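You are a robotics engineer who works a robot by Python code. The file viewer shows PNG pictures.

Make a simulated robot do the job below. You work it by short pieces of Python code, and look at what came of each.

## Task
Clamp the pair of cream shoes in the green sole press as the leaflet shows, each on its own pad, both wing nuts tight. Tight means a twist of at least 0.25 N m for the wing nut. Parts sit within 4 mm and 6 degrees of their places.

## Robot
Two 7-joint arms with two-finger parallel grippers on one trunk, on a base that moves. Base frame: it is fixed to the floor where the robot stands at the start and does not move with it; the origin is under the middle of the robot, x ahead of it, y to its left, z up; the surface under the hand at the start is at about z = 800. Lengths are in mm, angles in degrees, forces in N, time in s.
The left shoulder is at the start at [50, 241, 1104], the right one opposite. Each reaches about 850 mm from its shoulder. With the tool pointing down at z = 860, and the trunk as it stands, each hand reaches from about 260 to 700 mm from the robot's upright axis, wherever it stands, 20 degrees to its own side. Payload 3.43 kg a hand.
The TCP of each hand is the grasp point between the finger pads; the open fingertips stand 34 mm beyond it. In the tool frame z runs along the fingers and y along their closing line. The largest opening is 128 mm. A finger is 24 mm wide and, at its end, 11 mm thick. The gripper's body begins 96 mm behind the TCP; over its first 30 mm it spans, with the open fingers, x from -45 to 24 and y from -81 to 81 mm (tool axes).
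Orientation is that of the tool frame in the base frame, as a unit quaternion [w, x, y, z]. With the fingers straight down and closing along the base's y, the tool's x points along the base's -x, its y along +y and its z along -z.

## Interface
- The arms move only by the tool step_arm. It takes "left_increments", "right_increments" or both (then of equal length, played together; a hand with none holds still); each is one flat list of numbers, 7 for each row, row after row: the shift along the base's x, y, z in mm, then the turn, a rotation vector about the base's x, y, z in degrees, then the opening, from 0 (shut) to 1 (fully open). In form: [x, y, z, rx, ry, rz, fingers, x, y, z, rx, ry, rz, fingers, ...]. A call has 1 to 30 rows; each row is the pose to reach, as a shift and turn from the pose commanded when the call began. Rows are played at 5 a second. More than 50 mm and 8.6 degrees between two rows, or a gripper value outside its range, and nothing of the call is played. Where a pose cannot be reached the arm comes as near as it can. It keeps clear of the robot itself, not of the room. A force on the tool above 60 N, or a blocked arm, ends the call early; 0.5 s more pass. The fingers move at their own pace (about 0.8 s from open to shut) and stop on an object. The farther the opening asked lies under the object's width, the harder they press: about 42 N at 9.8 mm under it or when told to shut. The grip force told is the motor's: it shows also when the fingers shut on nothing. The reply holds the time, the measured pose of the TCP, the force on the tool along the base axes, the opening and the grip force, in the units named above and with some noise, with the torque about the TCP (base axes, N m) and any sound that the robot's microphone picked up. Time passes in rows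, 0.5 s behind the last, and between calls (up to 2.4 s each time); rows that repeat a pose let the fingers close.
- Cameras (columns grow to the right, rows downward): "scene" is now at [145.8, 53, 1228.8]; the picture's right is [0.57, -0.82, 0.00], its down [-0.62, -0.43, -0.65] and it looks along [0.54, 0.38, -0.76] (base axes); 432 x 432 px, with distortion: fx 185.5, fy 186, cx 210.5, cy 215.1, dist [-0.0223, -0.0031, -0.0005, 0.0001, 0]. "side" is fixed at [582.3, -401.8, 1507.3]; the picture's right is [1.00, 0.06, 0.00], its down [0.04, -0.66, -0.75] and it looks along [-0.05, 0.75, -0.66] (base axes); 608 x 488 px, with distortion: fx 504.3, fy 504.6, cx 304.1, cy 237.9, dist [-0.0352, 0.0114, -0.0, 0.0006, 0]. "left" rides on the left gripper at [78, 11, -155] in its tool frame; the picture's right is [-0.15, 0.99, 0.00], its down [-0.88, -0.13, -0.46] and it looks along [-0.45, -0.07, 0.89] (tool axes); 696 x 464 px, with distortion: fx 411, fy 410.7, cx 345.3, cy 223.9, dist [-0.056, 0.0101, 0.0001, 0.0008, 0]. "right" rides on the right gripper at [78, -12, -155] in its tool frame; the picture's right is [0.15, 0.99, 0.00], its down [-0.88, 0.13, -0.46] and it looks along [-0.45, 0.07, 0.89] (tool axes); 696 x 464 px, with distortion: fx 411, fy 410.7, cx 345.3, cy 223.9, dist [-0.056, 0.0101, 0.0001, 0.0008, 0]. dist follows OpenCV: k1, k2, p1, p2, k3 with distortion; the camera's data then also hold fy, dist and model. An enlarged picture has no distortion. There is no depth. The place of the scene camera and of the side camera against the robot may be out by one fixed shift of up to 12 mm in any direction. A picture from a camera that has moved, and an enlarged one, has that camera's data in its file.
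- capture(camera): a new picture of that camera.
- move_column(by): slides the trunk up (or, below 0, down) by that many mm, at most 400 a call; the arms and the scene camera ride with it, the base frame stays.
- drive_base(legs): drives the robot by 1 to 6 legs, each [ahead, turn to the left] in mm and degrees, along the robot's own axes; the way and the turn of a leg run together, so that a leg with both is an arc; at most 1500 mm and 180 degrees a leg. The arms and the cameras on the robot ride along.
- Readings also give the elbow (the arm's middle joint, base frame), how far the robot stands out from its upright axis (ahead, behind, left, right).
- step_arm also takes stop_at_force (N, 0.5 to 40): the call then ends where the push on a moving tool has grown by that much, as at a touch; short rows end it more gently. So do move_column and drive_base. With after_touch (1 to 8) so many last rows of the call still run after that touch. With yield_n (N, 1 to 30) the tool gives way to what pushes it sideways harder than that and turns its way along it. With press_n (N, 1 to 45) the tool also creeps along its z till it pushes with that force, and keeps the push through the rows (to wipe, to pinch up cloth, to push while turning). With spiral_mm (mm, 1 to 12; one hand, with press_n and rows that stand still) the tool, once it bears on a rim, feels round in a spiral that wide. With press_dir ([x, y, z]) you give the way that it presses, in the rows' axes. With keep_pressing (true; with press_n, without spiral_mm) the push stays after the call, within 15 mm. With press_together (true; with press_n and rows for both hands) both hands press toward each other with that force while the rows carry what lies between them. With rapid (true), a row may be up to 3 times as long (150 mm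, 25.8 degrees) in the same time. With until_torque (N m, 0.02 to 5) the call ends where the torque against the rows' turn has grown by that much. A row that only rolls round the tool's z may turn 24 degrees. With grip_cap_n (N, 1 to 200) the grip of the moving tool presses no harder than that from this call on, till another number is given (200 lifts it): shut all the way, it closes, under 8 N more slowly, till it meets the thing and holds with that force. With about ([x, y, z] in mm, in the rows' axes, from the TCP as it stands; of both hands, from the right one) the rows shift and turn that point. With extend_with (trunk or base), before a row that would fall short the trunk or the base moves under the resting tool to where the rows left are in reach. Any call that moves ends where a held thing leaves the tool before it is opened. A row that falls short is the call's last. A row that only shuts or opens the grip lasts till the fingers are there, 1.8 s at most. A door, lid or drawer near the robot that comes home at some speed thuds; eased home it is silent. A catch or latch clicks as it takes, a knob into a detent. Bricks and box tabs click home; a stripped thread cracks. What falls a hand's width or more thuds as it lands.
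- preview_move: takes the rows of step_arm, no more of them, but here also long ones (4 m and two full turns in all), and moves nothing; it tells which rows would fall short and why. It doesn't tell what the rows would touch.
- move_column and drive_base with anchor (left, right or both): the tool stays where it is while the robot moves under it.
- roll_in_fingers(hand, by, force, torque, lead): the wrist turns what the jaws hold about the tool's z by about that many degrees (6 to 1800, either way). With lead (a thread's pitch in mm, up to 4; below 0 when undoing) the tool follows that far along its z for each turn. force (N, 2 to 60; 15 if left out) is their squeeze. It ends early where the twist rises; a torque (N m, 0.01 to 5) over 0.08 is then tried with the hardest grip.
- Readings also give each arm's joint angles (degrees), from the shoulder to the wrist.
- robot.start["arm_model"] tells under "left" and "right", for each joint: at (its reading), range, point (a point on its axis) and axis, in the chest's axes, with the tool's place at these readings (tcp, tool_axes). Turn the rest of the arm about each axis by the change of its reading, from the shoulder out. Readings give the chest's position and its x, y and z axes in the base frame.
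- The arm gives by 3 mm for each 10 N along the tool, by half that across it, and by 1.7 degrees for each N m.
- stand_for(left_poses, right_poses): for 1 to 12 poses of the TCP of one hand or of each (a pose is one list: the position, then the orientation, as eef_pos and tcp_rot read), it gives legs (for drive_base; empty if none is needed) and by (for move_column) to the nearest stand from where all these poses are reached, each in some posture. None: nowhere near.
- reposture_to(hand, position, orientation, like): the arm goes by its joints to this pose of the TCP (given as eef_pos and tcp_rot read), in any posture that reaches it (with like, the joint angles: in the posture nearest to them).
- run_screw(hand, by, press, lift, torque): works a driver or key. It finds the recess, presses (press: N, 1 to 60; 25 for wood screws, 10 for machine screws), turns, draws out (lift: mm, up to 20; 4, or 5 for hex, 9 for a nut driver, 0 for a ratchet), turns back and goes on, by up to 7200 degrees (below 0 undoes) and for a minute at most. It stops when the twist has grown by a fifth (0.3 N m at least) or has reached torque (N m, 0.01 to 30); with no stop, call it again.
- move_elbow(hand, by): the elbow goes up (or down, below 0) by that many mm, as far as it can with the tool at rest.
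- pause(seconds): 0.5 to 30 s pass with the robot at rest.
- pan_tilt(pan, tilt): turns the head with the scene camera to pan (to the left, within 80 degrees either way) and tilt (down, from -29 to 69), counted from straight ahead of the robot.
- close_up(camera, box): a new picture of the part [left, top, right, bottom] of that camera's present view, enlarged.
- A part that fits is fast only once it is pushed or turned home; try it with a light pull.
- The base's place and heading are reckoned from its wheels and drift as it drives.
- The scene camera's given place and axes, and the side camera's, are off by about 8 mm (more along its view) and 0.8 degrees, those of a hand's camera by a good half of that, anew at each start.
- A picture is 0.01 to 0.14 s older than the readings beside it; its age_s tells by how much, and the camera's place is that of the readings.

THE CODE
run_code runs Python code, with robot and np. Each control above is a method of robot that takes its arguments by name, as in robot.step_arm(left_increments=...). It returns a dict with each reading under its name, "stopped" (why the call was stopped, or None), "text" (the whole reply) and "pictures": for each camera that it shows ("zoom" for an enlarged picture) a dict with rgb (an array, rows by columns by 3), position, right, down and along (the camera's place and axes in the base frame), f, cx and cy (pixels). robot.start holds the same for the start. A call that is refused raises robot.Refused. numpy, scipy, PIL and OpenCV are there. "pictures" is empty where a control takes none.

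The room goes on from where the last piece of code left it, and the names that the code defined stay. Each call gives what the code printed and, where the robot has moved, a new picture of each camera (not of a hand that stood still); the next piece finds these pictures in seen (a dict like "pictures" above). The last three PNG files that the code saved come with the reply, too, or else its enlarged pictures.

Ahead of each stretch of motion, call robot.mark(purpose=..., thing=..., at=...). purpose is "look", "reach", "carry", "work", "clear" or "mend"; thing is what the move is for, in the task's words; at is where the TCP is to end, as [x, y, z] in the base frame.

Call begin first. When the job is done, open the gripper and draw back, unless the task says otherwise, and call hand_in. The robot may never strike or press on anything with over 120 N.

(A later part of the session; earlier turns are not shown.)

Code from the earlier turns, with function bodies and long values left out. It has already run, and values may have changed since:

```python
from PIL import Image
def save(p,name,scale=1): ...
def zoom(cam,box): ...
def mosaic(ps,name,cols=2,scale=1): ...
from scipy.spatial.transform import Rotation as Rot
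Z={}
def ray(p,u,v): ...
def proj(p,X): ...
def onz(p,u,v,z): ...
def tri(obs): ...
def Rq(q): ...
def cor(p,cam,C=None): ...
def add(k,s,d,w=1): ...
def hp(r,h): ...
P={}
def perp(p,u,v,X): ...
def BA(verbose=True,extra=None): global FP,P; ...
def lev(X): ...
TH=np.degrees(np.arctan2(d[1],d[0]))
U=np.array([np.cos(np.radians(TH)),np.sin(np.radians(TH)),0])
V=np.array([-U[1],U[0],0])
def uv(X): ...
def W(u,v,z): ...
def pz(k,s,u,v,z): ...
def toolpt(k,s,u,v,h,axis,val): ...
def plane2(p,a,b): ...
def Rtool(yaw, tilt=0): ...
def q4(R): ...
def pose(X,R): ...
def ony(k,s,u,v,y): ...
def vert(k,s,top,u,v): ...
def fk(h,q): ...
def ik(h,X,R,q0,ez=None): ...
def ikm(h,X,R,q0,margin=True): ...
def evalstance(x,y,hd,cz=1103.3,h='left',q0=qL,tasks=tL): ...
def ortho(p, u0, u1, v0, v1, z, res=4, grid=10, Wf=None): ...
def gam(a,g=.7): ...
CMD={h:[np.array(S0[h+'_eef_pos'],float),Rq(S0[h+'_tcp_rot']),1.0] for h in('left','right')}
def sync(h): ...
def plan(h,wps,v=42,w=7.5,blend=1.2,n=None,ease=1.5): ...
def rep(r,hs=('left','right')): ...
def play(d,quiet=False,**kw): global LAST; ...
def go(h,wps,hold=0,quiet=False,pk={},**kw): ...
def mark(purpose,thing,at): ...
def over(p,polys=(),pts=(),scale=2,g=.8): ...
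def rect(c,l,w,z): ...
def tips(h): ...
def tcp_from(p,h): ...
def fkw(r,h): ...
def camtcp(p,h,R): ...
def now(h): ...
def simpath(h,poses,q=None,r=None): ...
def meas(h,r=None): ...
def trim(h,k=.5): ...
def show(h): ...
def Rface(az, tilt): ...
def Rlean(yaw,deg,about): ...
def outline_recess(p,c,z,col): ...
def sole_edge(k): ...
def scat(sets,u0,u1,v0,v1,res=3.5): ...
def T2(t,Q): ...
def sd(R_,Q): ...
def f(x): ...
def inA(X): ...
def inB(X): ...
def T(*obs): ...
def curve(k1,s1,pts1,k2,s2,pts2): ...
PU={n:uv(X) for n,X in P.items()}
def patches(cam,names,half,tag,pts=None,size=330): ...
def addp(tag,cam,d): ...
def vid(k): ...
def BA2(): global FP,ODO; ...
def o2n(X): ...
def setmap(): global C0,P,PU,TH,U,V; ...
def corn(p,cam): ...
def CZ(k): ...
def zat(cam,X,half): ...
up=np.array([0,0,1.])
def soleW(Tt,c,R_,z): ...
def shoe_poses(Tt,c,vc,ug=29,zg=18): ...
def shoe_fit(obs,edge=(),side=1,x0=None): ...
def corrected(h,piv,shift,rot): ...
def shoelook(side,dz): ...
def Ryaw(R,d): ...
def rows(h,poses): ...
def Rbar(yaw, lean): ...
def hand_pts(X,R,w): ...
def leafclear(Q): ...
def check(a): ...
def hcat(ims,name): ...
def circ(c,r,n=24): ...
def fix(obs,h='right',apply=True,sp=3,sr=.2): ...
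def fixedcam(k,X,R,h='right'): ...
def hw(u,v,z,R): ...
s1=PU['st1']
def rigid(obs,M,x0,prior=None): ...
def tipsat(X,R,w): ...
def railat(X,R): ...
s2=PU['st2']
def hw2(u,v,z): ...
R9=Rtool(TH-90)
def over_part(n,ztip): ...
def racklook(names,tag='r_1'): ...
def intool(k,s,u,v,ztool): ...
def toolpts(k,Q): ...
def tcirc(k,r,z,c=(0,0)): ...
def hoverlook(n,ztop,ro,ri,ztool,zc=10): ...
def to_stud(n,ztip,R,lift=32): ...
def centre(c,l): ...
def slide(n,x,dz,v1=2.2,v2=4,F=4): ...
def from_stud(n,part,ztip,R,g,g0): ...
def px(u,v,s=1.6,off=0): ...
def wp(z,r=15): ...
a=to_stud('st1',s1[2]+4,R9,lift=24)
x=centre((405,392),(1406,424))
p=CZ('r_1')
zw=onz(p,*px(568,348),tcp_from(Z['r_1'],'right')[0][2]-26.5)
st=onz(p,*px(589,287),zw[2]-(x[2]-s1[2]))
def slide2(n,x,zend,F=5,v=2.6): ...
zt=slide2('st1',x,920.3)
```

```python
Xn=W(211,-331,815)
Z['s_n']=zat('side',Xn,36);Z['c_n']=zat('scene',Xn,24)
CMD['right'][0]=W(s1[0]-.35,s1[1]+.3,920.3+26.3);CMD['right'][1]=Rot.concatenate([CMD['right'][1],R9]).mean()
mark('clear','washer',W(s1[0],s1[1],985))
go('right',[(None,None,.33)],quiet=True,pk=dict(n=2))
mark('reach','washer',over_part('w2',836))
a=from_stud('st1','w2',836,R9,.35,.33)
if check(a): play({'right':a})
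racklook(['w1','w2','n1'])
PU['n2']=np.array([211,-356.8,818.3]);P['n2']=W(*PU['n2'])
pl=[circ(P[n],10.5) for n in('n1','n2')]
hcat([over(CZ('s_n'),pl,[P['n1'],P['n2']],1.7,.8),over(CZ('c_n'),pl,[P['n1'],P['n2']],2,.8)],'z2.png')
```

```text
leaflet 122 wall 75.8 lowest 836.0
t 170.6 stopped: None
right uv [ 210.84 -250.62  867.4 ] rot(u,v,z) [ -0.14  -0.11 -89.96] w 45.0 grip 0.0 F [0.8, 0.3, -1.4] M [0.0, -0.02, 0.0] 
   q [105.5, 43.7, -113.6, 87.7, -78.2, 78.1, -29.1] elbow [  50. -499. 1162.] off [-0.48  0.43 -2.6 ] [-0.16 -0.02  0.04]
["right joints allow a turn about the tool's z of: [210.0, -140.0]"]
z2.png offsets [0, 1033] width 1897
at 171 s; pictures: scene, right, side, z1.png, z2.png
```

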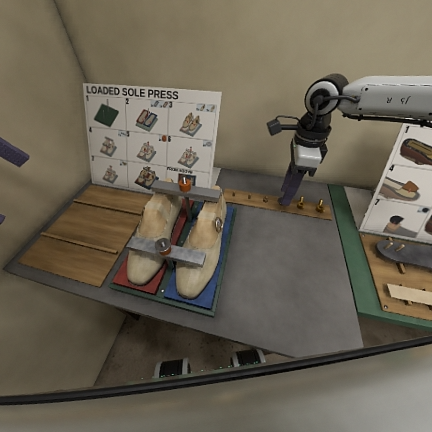

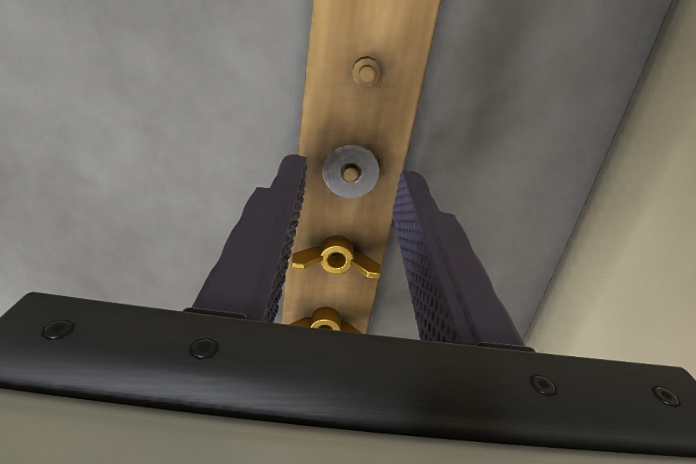

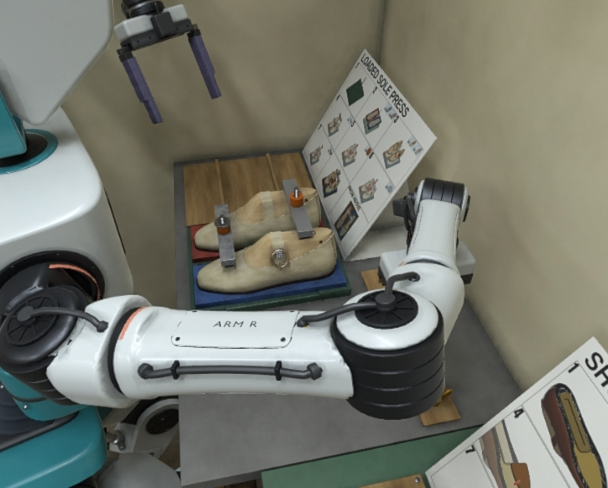

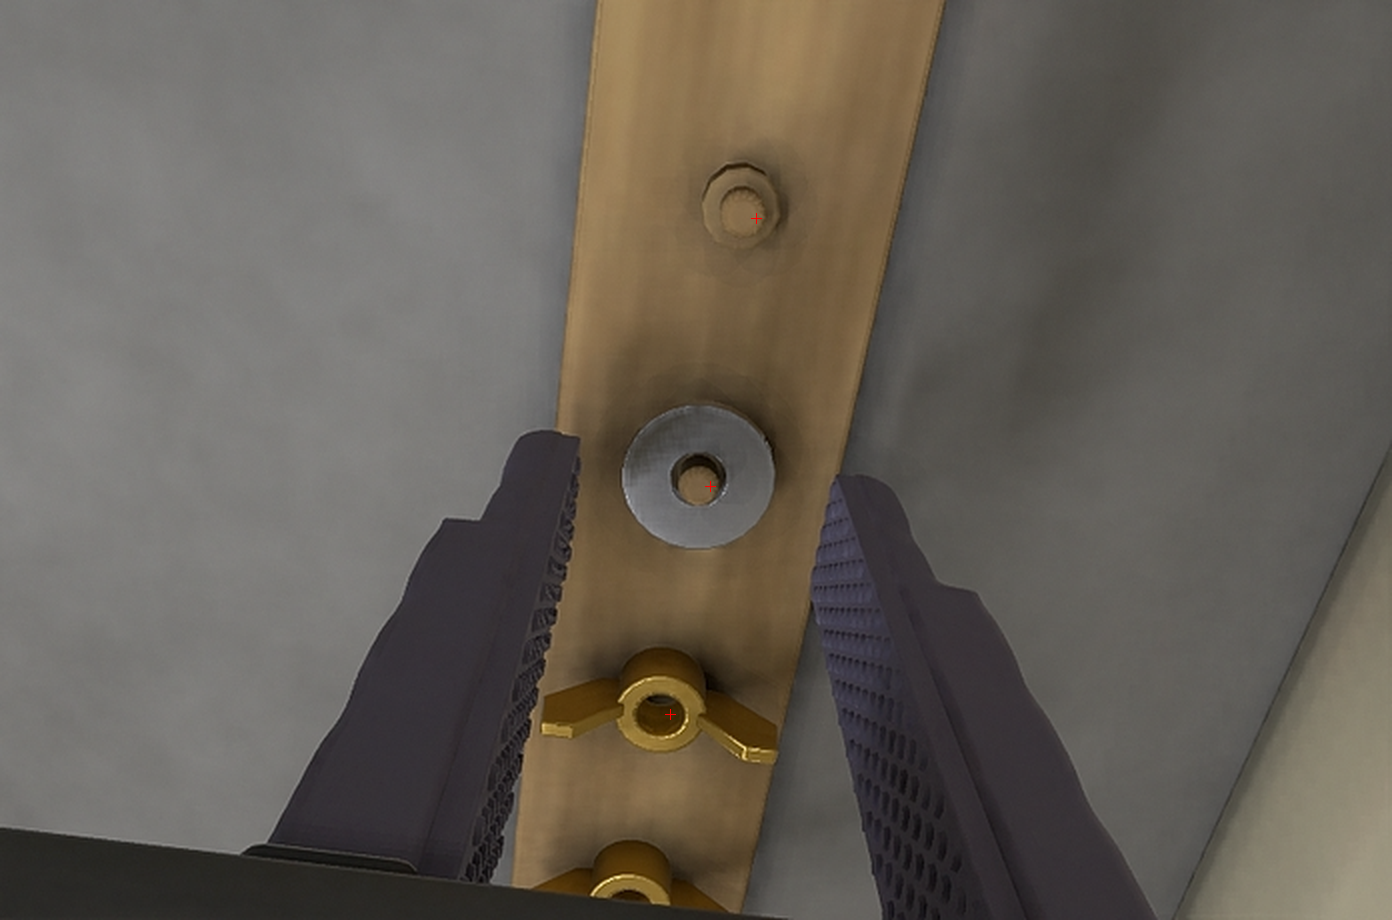

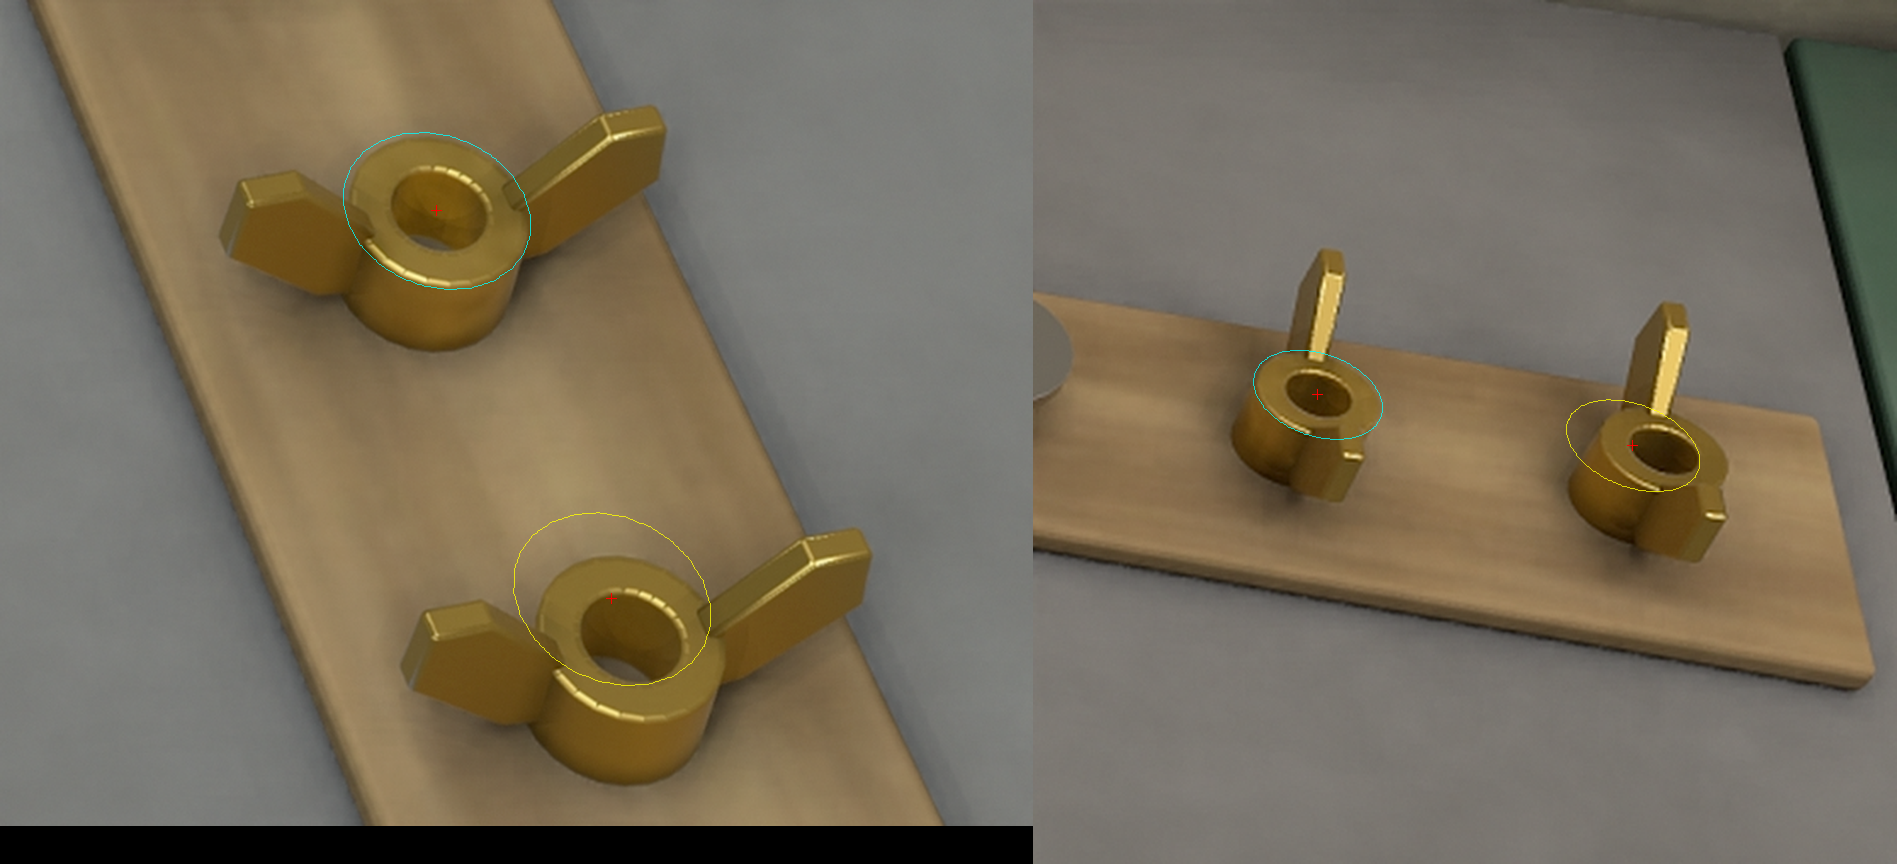

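```python
X,e=T(('s_n',1.7,632,637),('c_n',2,632,450));print('n2',uv(X),e);P['n2']=X;PU['n2']=uv(X)
X,e=T(('s_n',1.7,439,209),('c_n',2,1318-1033,394),);print('n1',uv(X),e)
for nm,a,b in [('n1 far tip',(654,113),(1332,252)),('n1 near tip',(244,187),(1352,458)),('n2 far tip',(859,537),(1673,305)),('n2 near tip',(429,616),(1715,517))]:
    X,e=T(('s_n',1.7,*a),('c_n',2,b[0]-1033,b[1]));print(nm,uv(X),e)
Z['r_nut']=zoom('right',[280,218,396,295])
X,R=fix([('r_1',2,'w1',742,213),('r_1',2,'w2',698,486),('r_1',2,'n1',660,713)])
mark('reach','washer',over_part('w2',810.5))
go('right',[(over_part('w2',822),R9,None,12),(over_part('w2',810.5),None,None,8)],quiet=True)
go('right',[(None,None,0)],pk=dict(n=1))
Z['r_1']=zoom('right',[292,150,408,240])
Image.fromarray(over(CZ('r_1'),[tcirc('r_1',15,26.5),tcirc('r_1',5.5,26.5)],[],1.6,.7)).save('z2.png')
Image.fromarray(over(CZ('r_nut'),[],[],1.6,.7)).save('z1.png')
```

```text
n2 [ 211.12 -361.77  818.43] [0.1, 0.1]
n1 [ 211.16 -306.35  818.31] [0.1, 0.1]
n1 far tip [ 235.07 -306.23  829.42] [0.2, 0.2]
n1 near tip [ 186.22 -306.09  829.06] [0.4, 0.4]
n2 far tip [ 235.14 -361.4   829.34] [0.2, 0.2]
n2 near tip [ 186.14 -361.29  829.46] [0.5, 0.5]
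hand in map [ 211.8  -252.37  868.94] vs cmd [ 0.6  -1.21 -1.06] [-0.1   0.06 -0.16] res [-0.2 -0.3 -0.   0.2  0.2  0. ]
t 172.8 stopped: None
right uv [ 209.45 -250.03  842.8 ] rot(u,v,z) [ -0.14  -0.11 -89.96] w 28.7 grip 41.9 F [0.4, 0.5, -0.1] M [-0.01, 0.0, 0.0] 
   q [102.9, 43.4, -114.1, 87.5, -79.8, 75.5, -28.6] elbow [  52. -497. 1152.] off [-1.98  0.63 -1.7 ] [-0.16 -0.02  0.04]
["right joints allow a turn about the tool's z of: [210.0, -140.0]"]
at 173 s; pictures: scene, right, side, z2.png, z1.png
```

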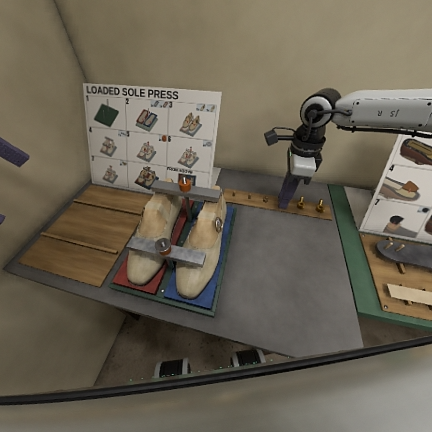

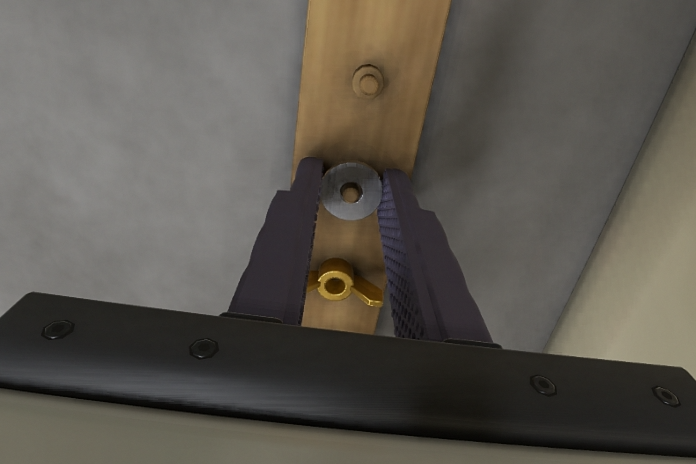

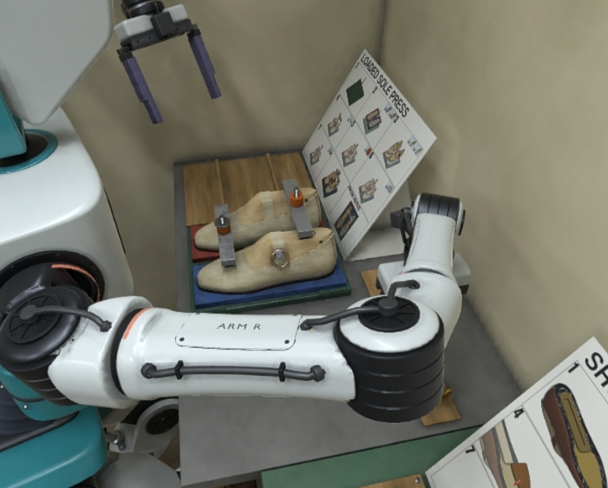

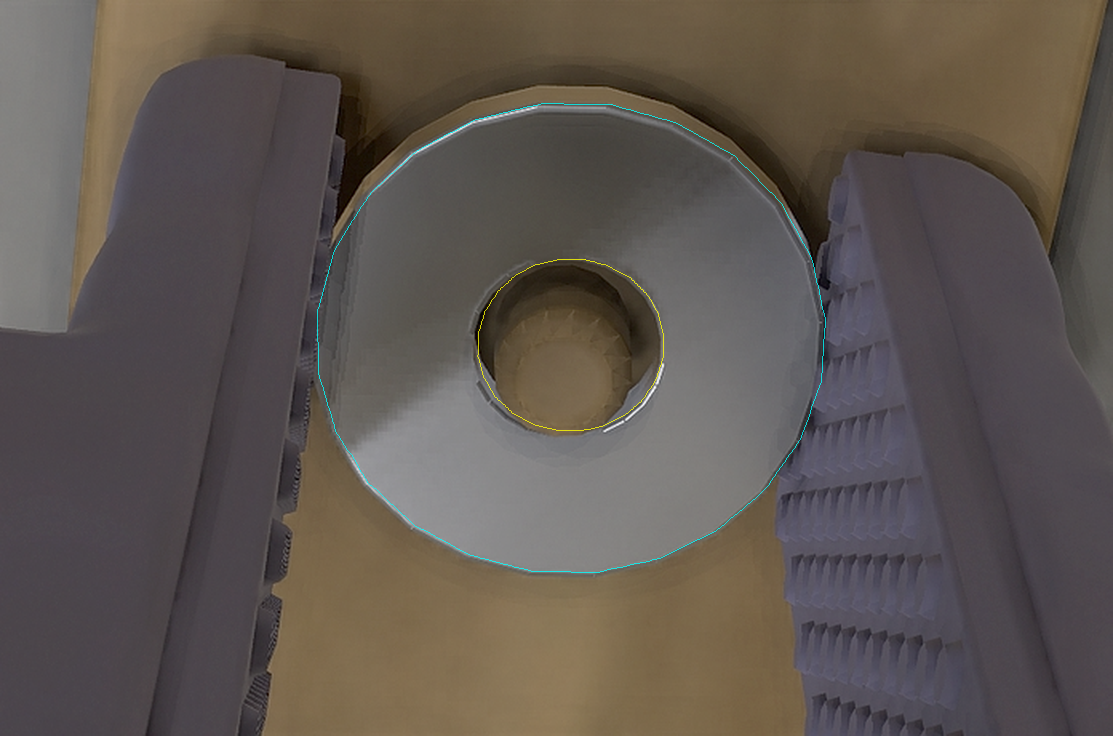

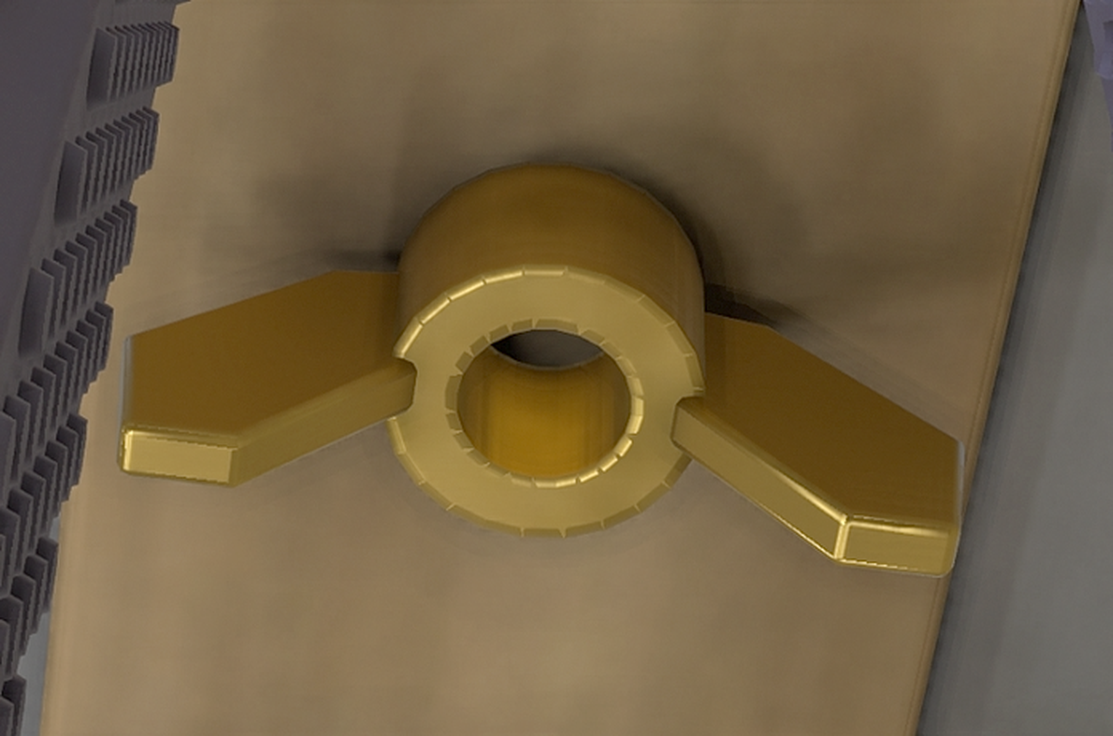

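```python
mark('carry','washer',W(s2[0],s2[1],988))
a=to_stud('st2',s2[2]+4,R9,lift=24)
if check(a): play({'right':a})
hoverlook('st2',s2[2]+4+7.5,15,5.6,26.5,zc=4)
```

```text
leaflet 118 wall 75.8 lowest 815.0
t 176.8 stopped: None
right uv [  66.68    1.64 1012.9 ] rot(u,v,z) [ -0.14  -0.11 -89.96] w 28.7 grip 42.4 F [-0.8, 0.5, -0.2] M [-0.05, 0.0, 0.0] 
   q [117.4, 4.1, -102.8, 72.2, -60.8, 89.2, -4.7] elbow [  24. -294. 1249.] off [-2.02  1.21 -0.7 ] [-0.16 -0.02  0.04]
["right joints allow a turn about the tool's z of: [200.0, -170.0]"]
z1.png offsets [0, 864] width 1977
at 177 s; pictures: scene, right, side, z1.png, z2.png
```

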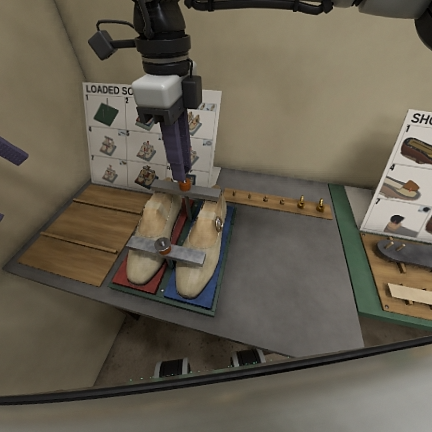

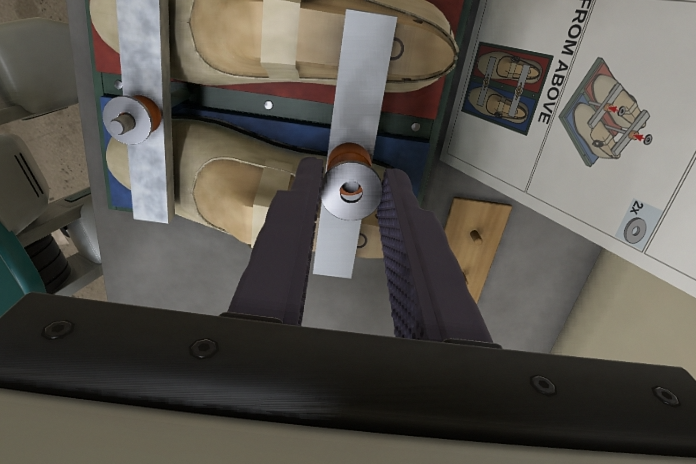

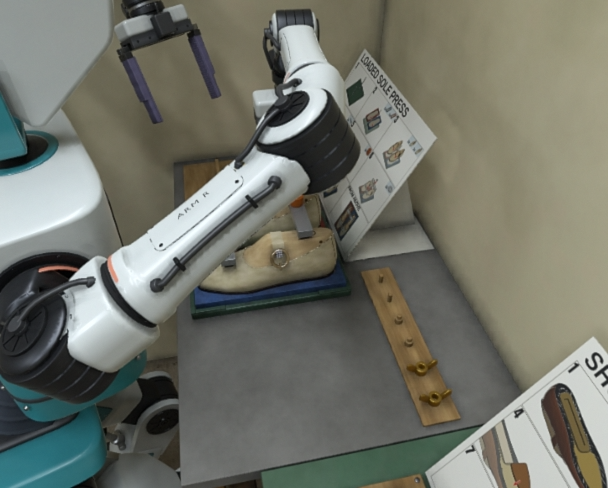

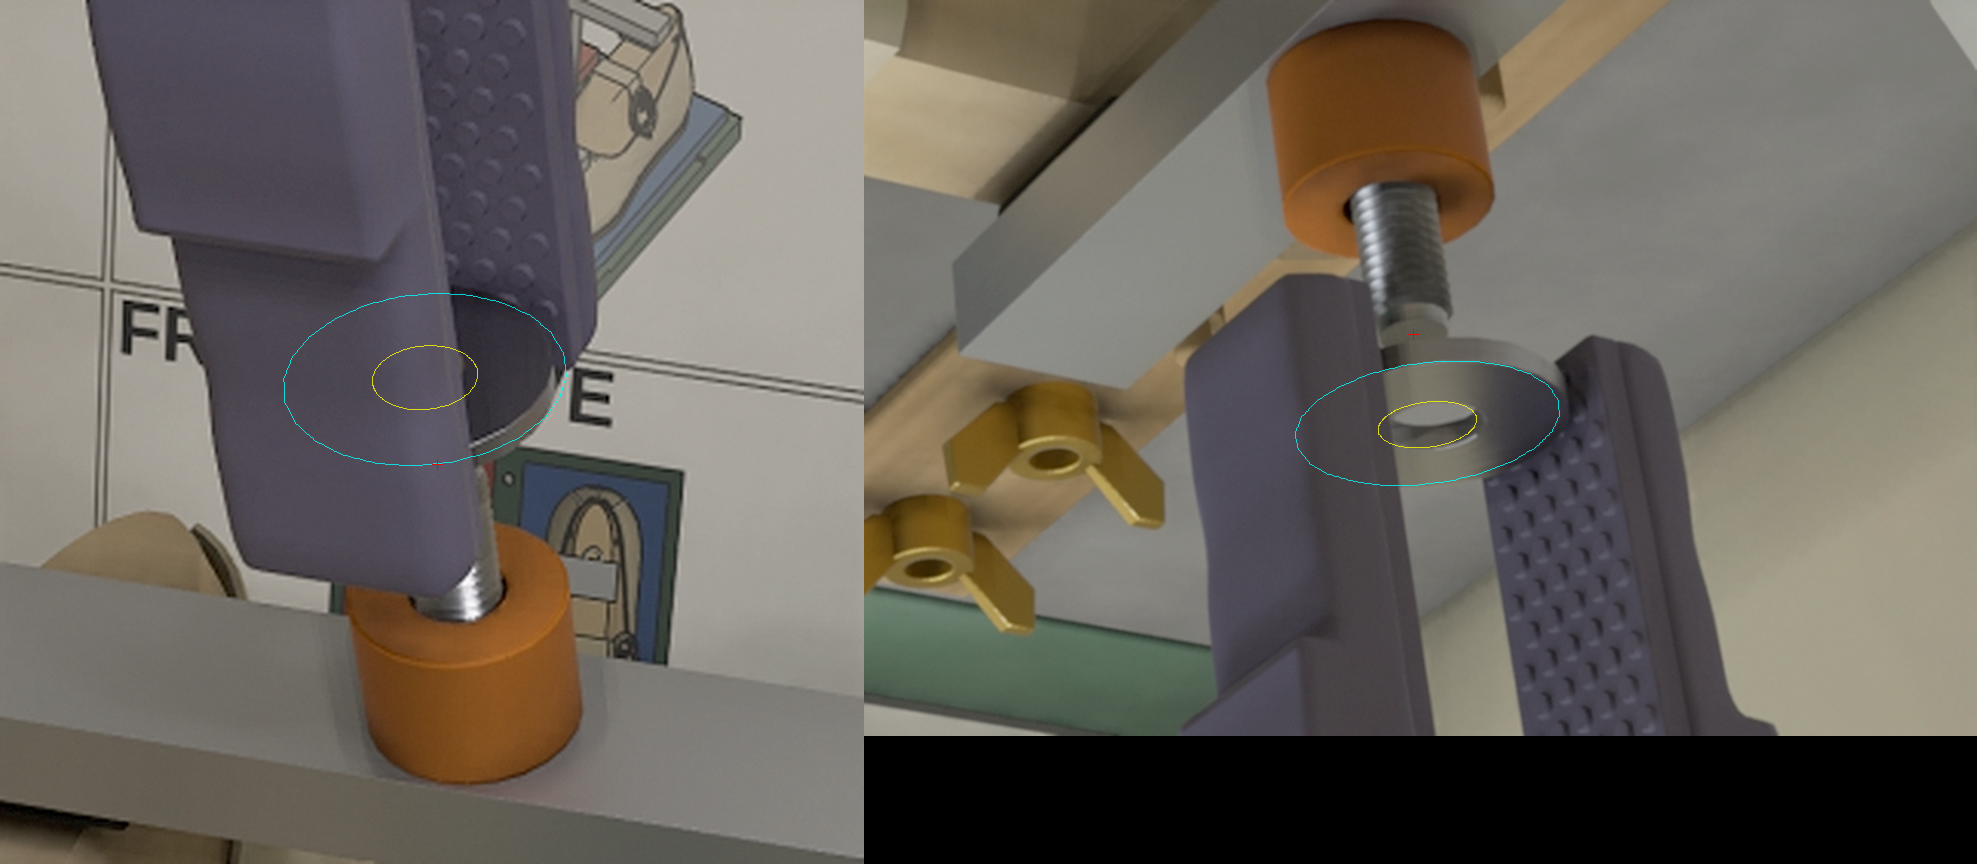

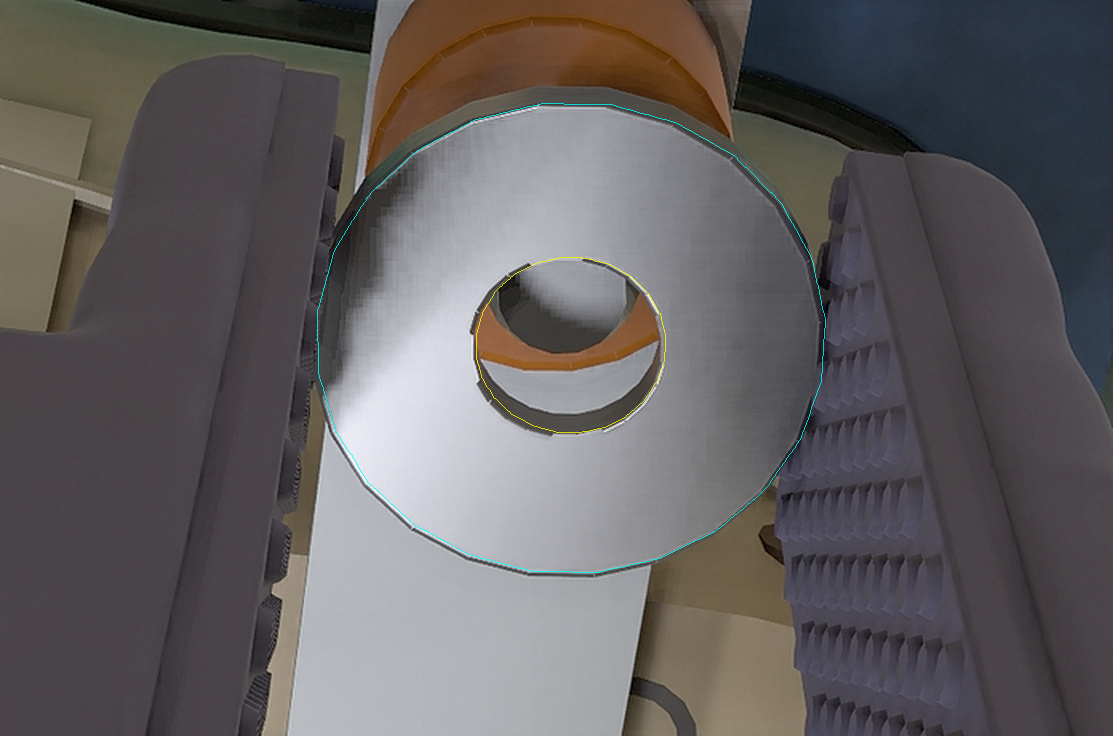

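```python
x=centre((413,369),(1435,424))
p=CZ('r_1');zw=onz(p,*px(568,345),tcp_from(Z['r_1'],'right')[0][2]-26.5)
st=onz(p,*px(562,293),zw[2]-(x[2]-s2[2]));d1=uv(st)-uv(zw);d2=s2-x;print('hand',d1,'standing',d2)
if np.hypot(*(d1-d2)[:2])<1:
    x[:2]=s2[:2]-(d1+d2)[:2]/2
    zt=slide2('st2',x,961.2)
    hoverlook('st2',zt,15,5.6,26.5,zc=-8)
```

```text
part at [ 68.41   1.28 987.73] [0.1, 0.1]
hand [  0.03  -1.61 -12.13] standing [ -0.11  -1.34 -12.13]
t 179.9 stopped: None
right uv [ 67.68  -0.39 986.2 ] rot(u,v,z) [  0.     0.   -89.96] w 28.7 grip 41.7 F [0.5, -0.9, 4.0] M [-0.03, 0.01, 0.0] 
   q [115.3, 5.0, -104.0, 75.0, -62.6, 86.2, -3.4] elbow [  35. -296. 1231.] off [-0.87  0.95  2.13] [0.   0.   0.04]
["right joints allow a turn about the tool's z of: [200.0, -170.0]"]
top now 961.5994624627468
z1.png offsets [0, 864] width 1977
at 180 s; pictures: scene, right, side, z1.png, z2.png
```

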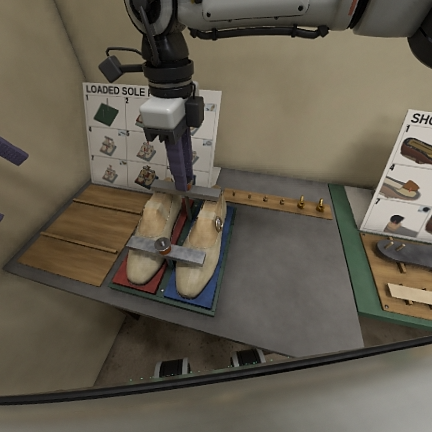

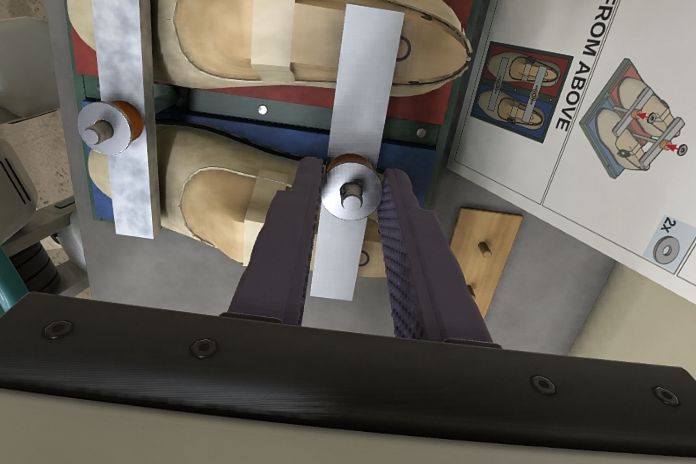

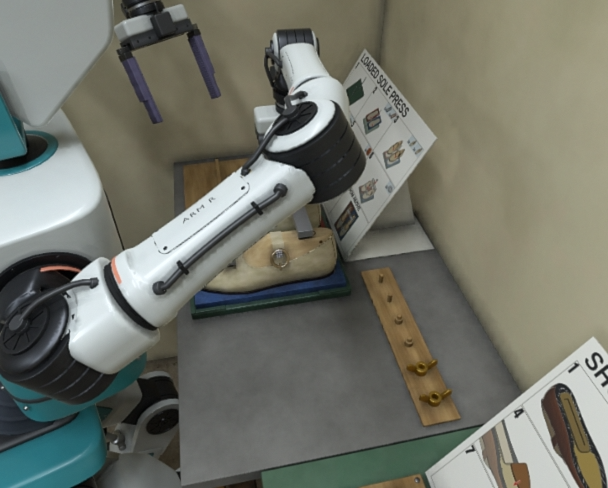

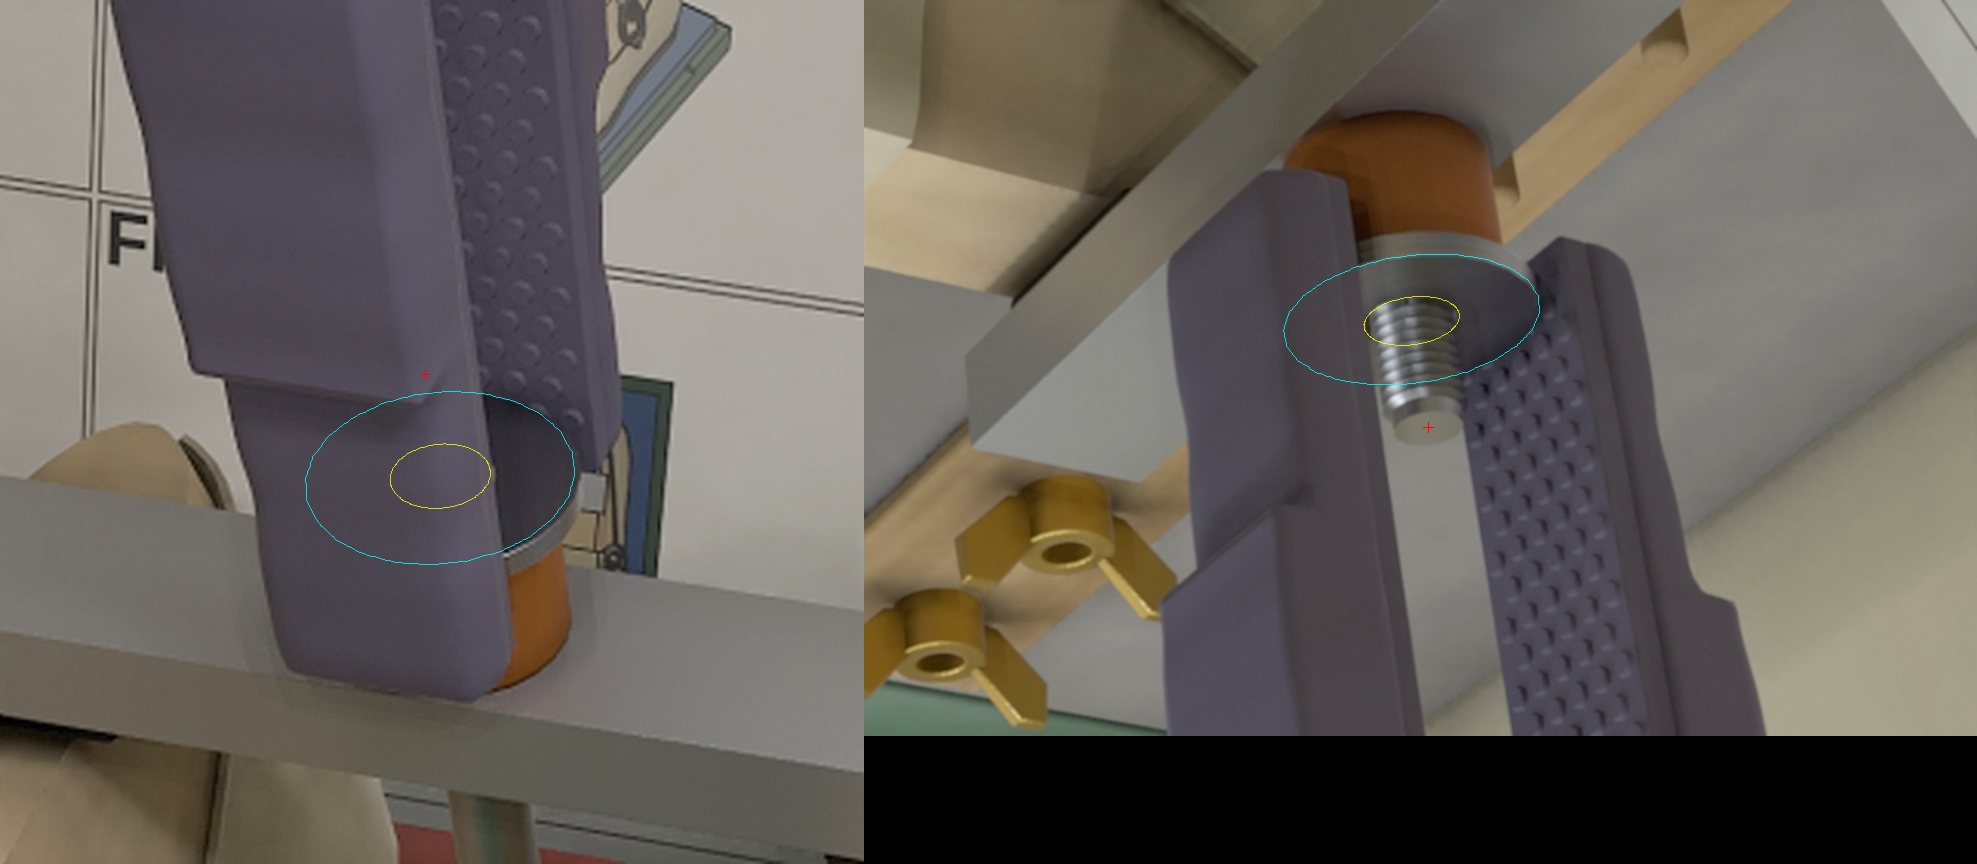

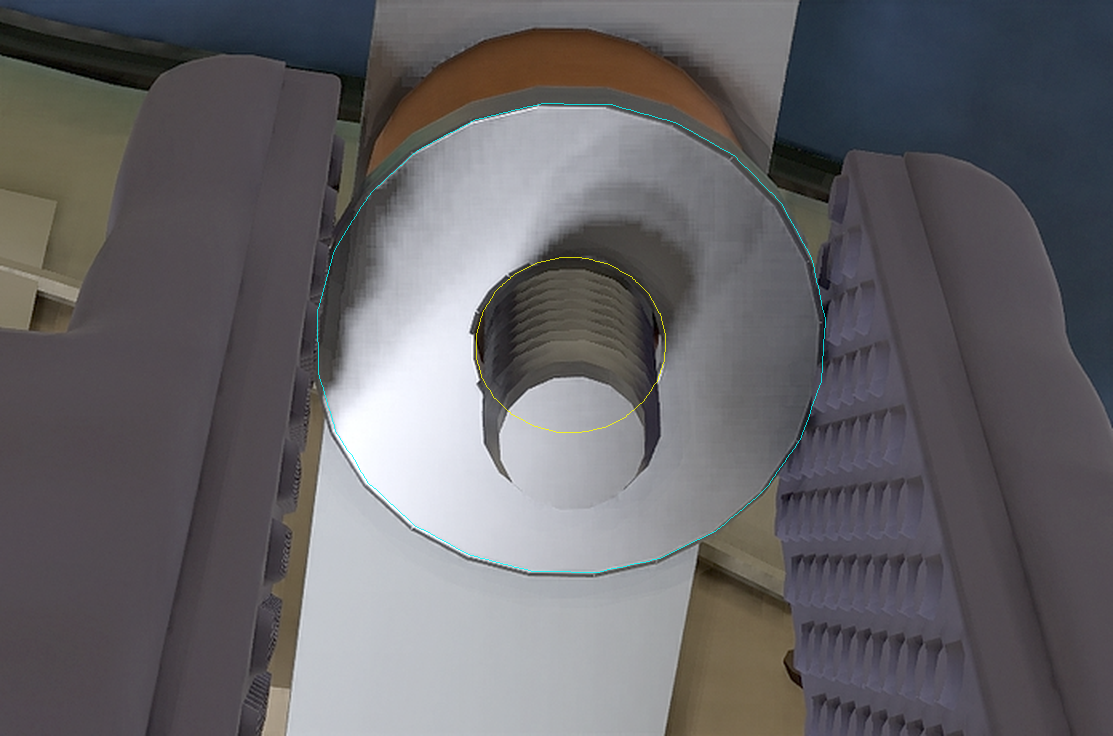

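```python
R0=Rtool(TH)
print(uv(CMD['right'][0]))
CMD['right'][0]=W(s2[0]-.1,s2[1],961.6+26.5-1.6);CMD['right'][1]=Rot.concatenate([CMD['right'][1],R9]).mean()
mark('clear','washer',W(s2[0],s2[1],1022))
go('right',[(None,None,.33)],quiet=True,pk=dict(n=2))
mark('reach','wing nut',over_part('n1',836))
a=from_stud('st2','n1',836,R0,.3,.33)
if check(a): play({'right':a})
Z['r_1']=zoom('right',[175,40,525,300]);Image.fromarray(over(CZ('r_1'),[],[P[n] for n in ['w1','w2','n1','n2']],2,.9)).save('z1.png')
```

```text
[ 68.26  -1.53 984.07]
leaflet 119 wall 99.0 lowest 836.0
t 185.7 stopped: None
right uv [ 209.26 -307.11  866.1 ] rot(u,v,z) [-0.1   0.13  0.08] w 39.3 grip 0.0 F [0.0, -0.3, 0.7] M [0.0, 0.01, 0.01] 
   q [99.0, 54.2, -103.2, 91.6, -84.8, 84.1, -123.0] elbow [  29. -550. 1130.] off [-1.45 -1.17 -3.9 ] [-0.13  0.1   0.08]
["right joints allow a turn about the tool's z of: [290.0, -50.0]"]
at 186 s; pictures: scene, right, side, z1.png
```

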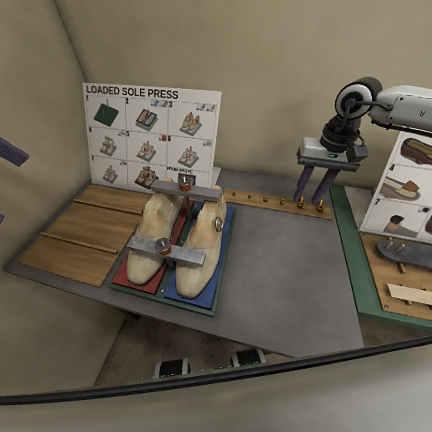

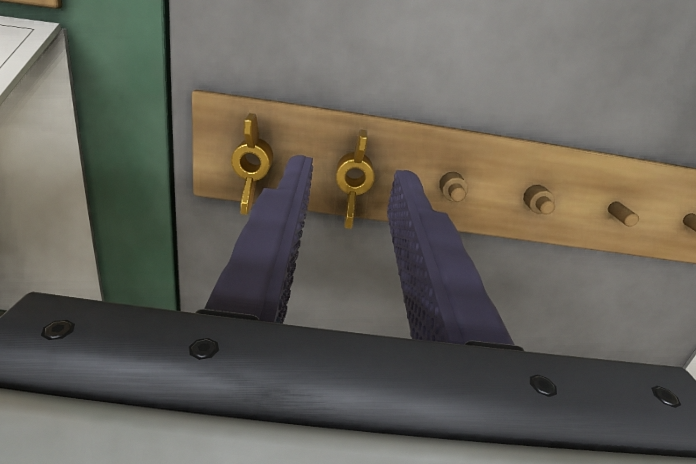

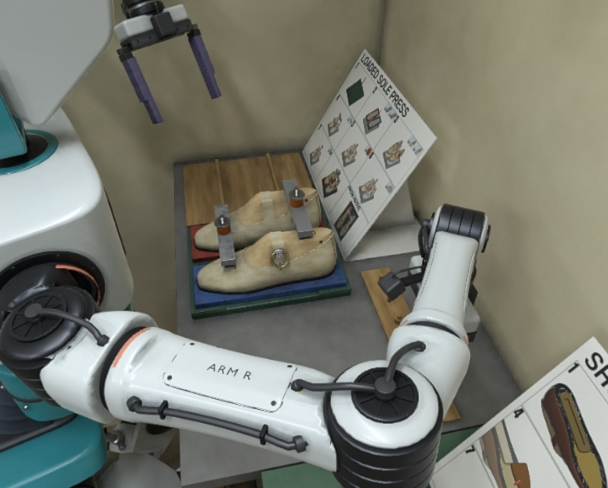

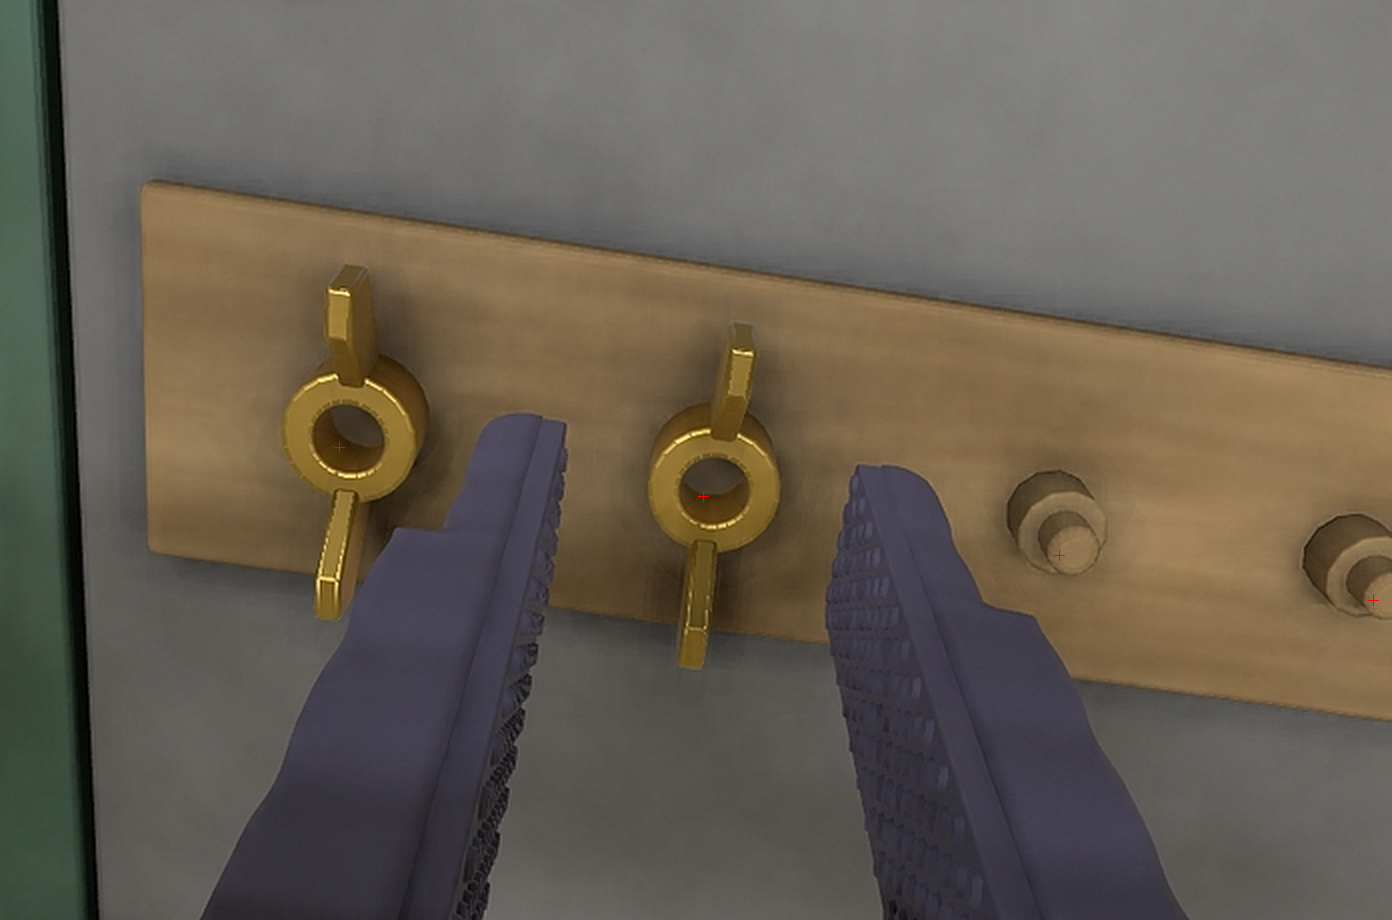

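```python
PU['n1']=np.array([211.1,-306.35,818.3]);P['n1']=W(*PU['n1'])
X,R=fix([('r_1',2,'n1',714,488),('r_1',2,'n2',349,436),('r_1',2,'w2',1072,550)])
mark('reach','wing nut',over_part('n1',807.8))
r=go('right',[(over_part('n1',820),R0,None,12),(over_part('n1',807.8),None,None,6)],quiet=True)
print(r['right_force'])
go('right',[(None,None,0)],pk=dict(n=1))
Z['r_1']=zoom('right',[262,135,442,255]);Z['c_1']=zat('scene',P['n1'],18)
Image.fromarray(over(CZ('r_1'),[tcirc('r_1',10,23.5),tcirc('r_1',5,23.5)],[],1.6,.7)).save('z2.png')
Image.fromarray(over(CZ('c_1'),[circ(P['n1'],10)],[],2,.7)).save('z1.png')
```

```text
hand in map [ 210.91 -308.5   867.39] vs cmd [-0.06 -2.14 -2.61] [-0.09  0.13  0.04] res [-0.1 -0.1 -0.  -0.1  0.1  0.2]
[0.4, -1.0, 0.2]
t 187.8 stopped: None
right uv [ 210.69 -304.91  841.1 ] rot(u,v,z) [-0.1   0.13  0.08] w 18.9 grip 42.2 F [0.5, 0.4, 0.5] M [0.01, 0.03, -0.02] 
   q [96.2, 53.5, -103.8, 91.0, -86.3, 81.2, -122.8] elbow [  32. -545. 1121.] off [-0.78  1.28 -0.7 ] [-0.13  0.1   0.08]
["right joints allow a turn about the tool's z of: [290.0, -50.0]"]
at 188 s; pictures: scene, right, side, z2.png, z1.png
```

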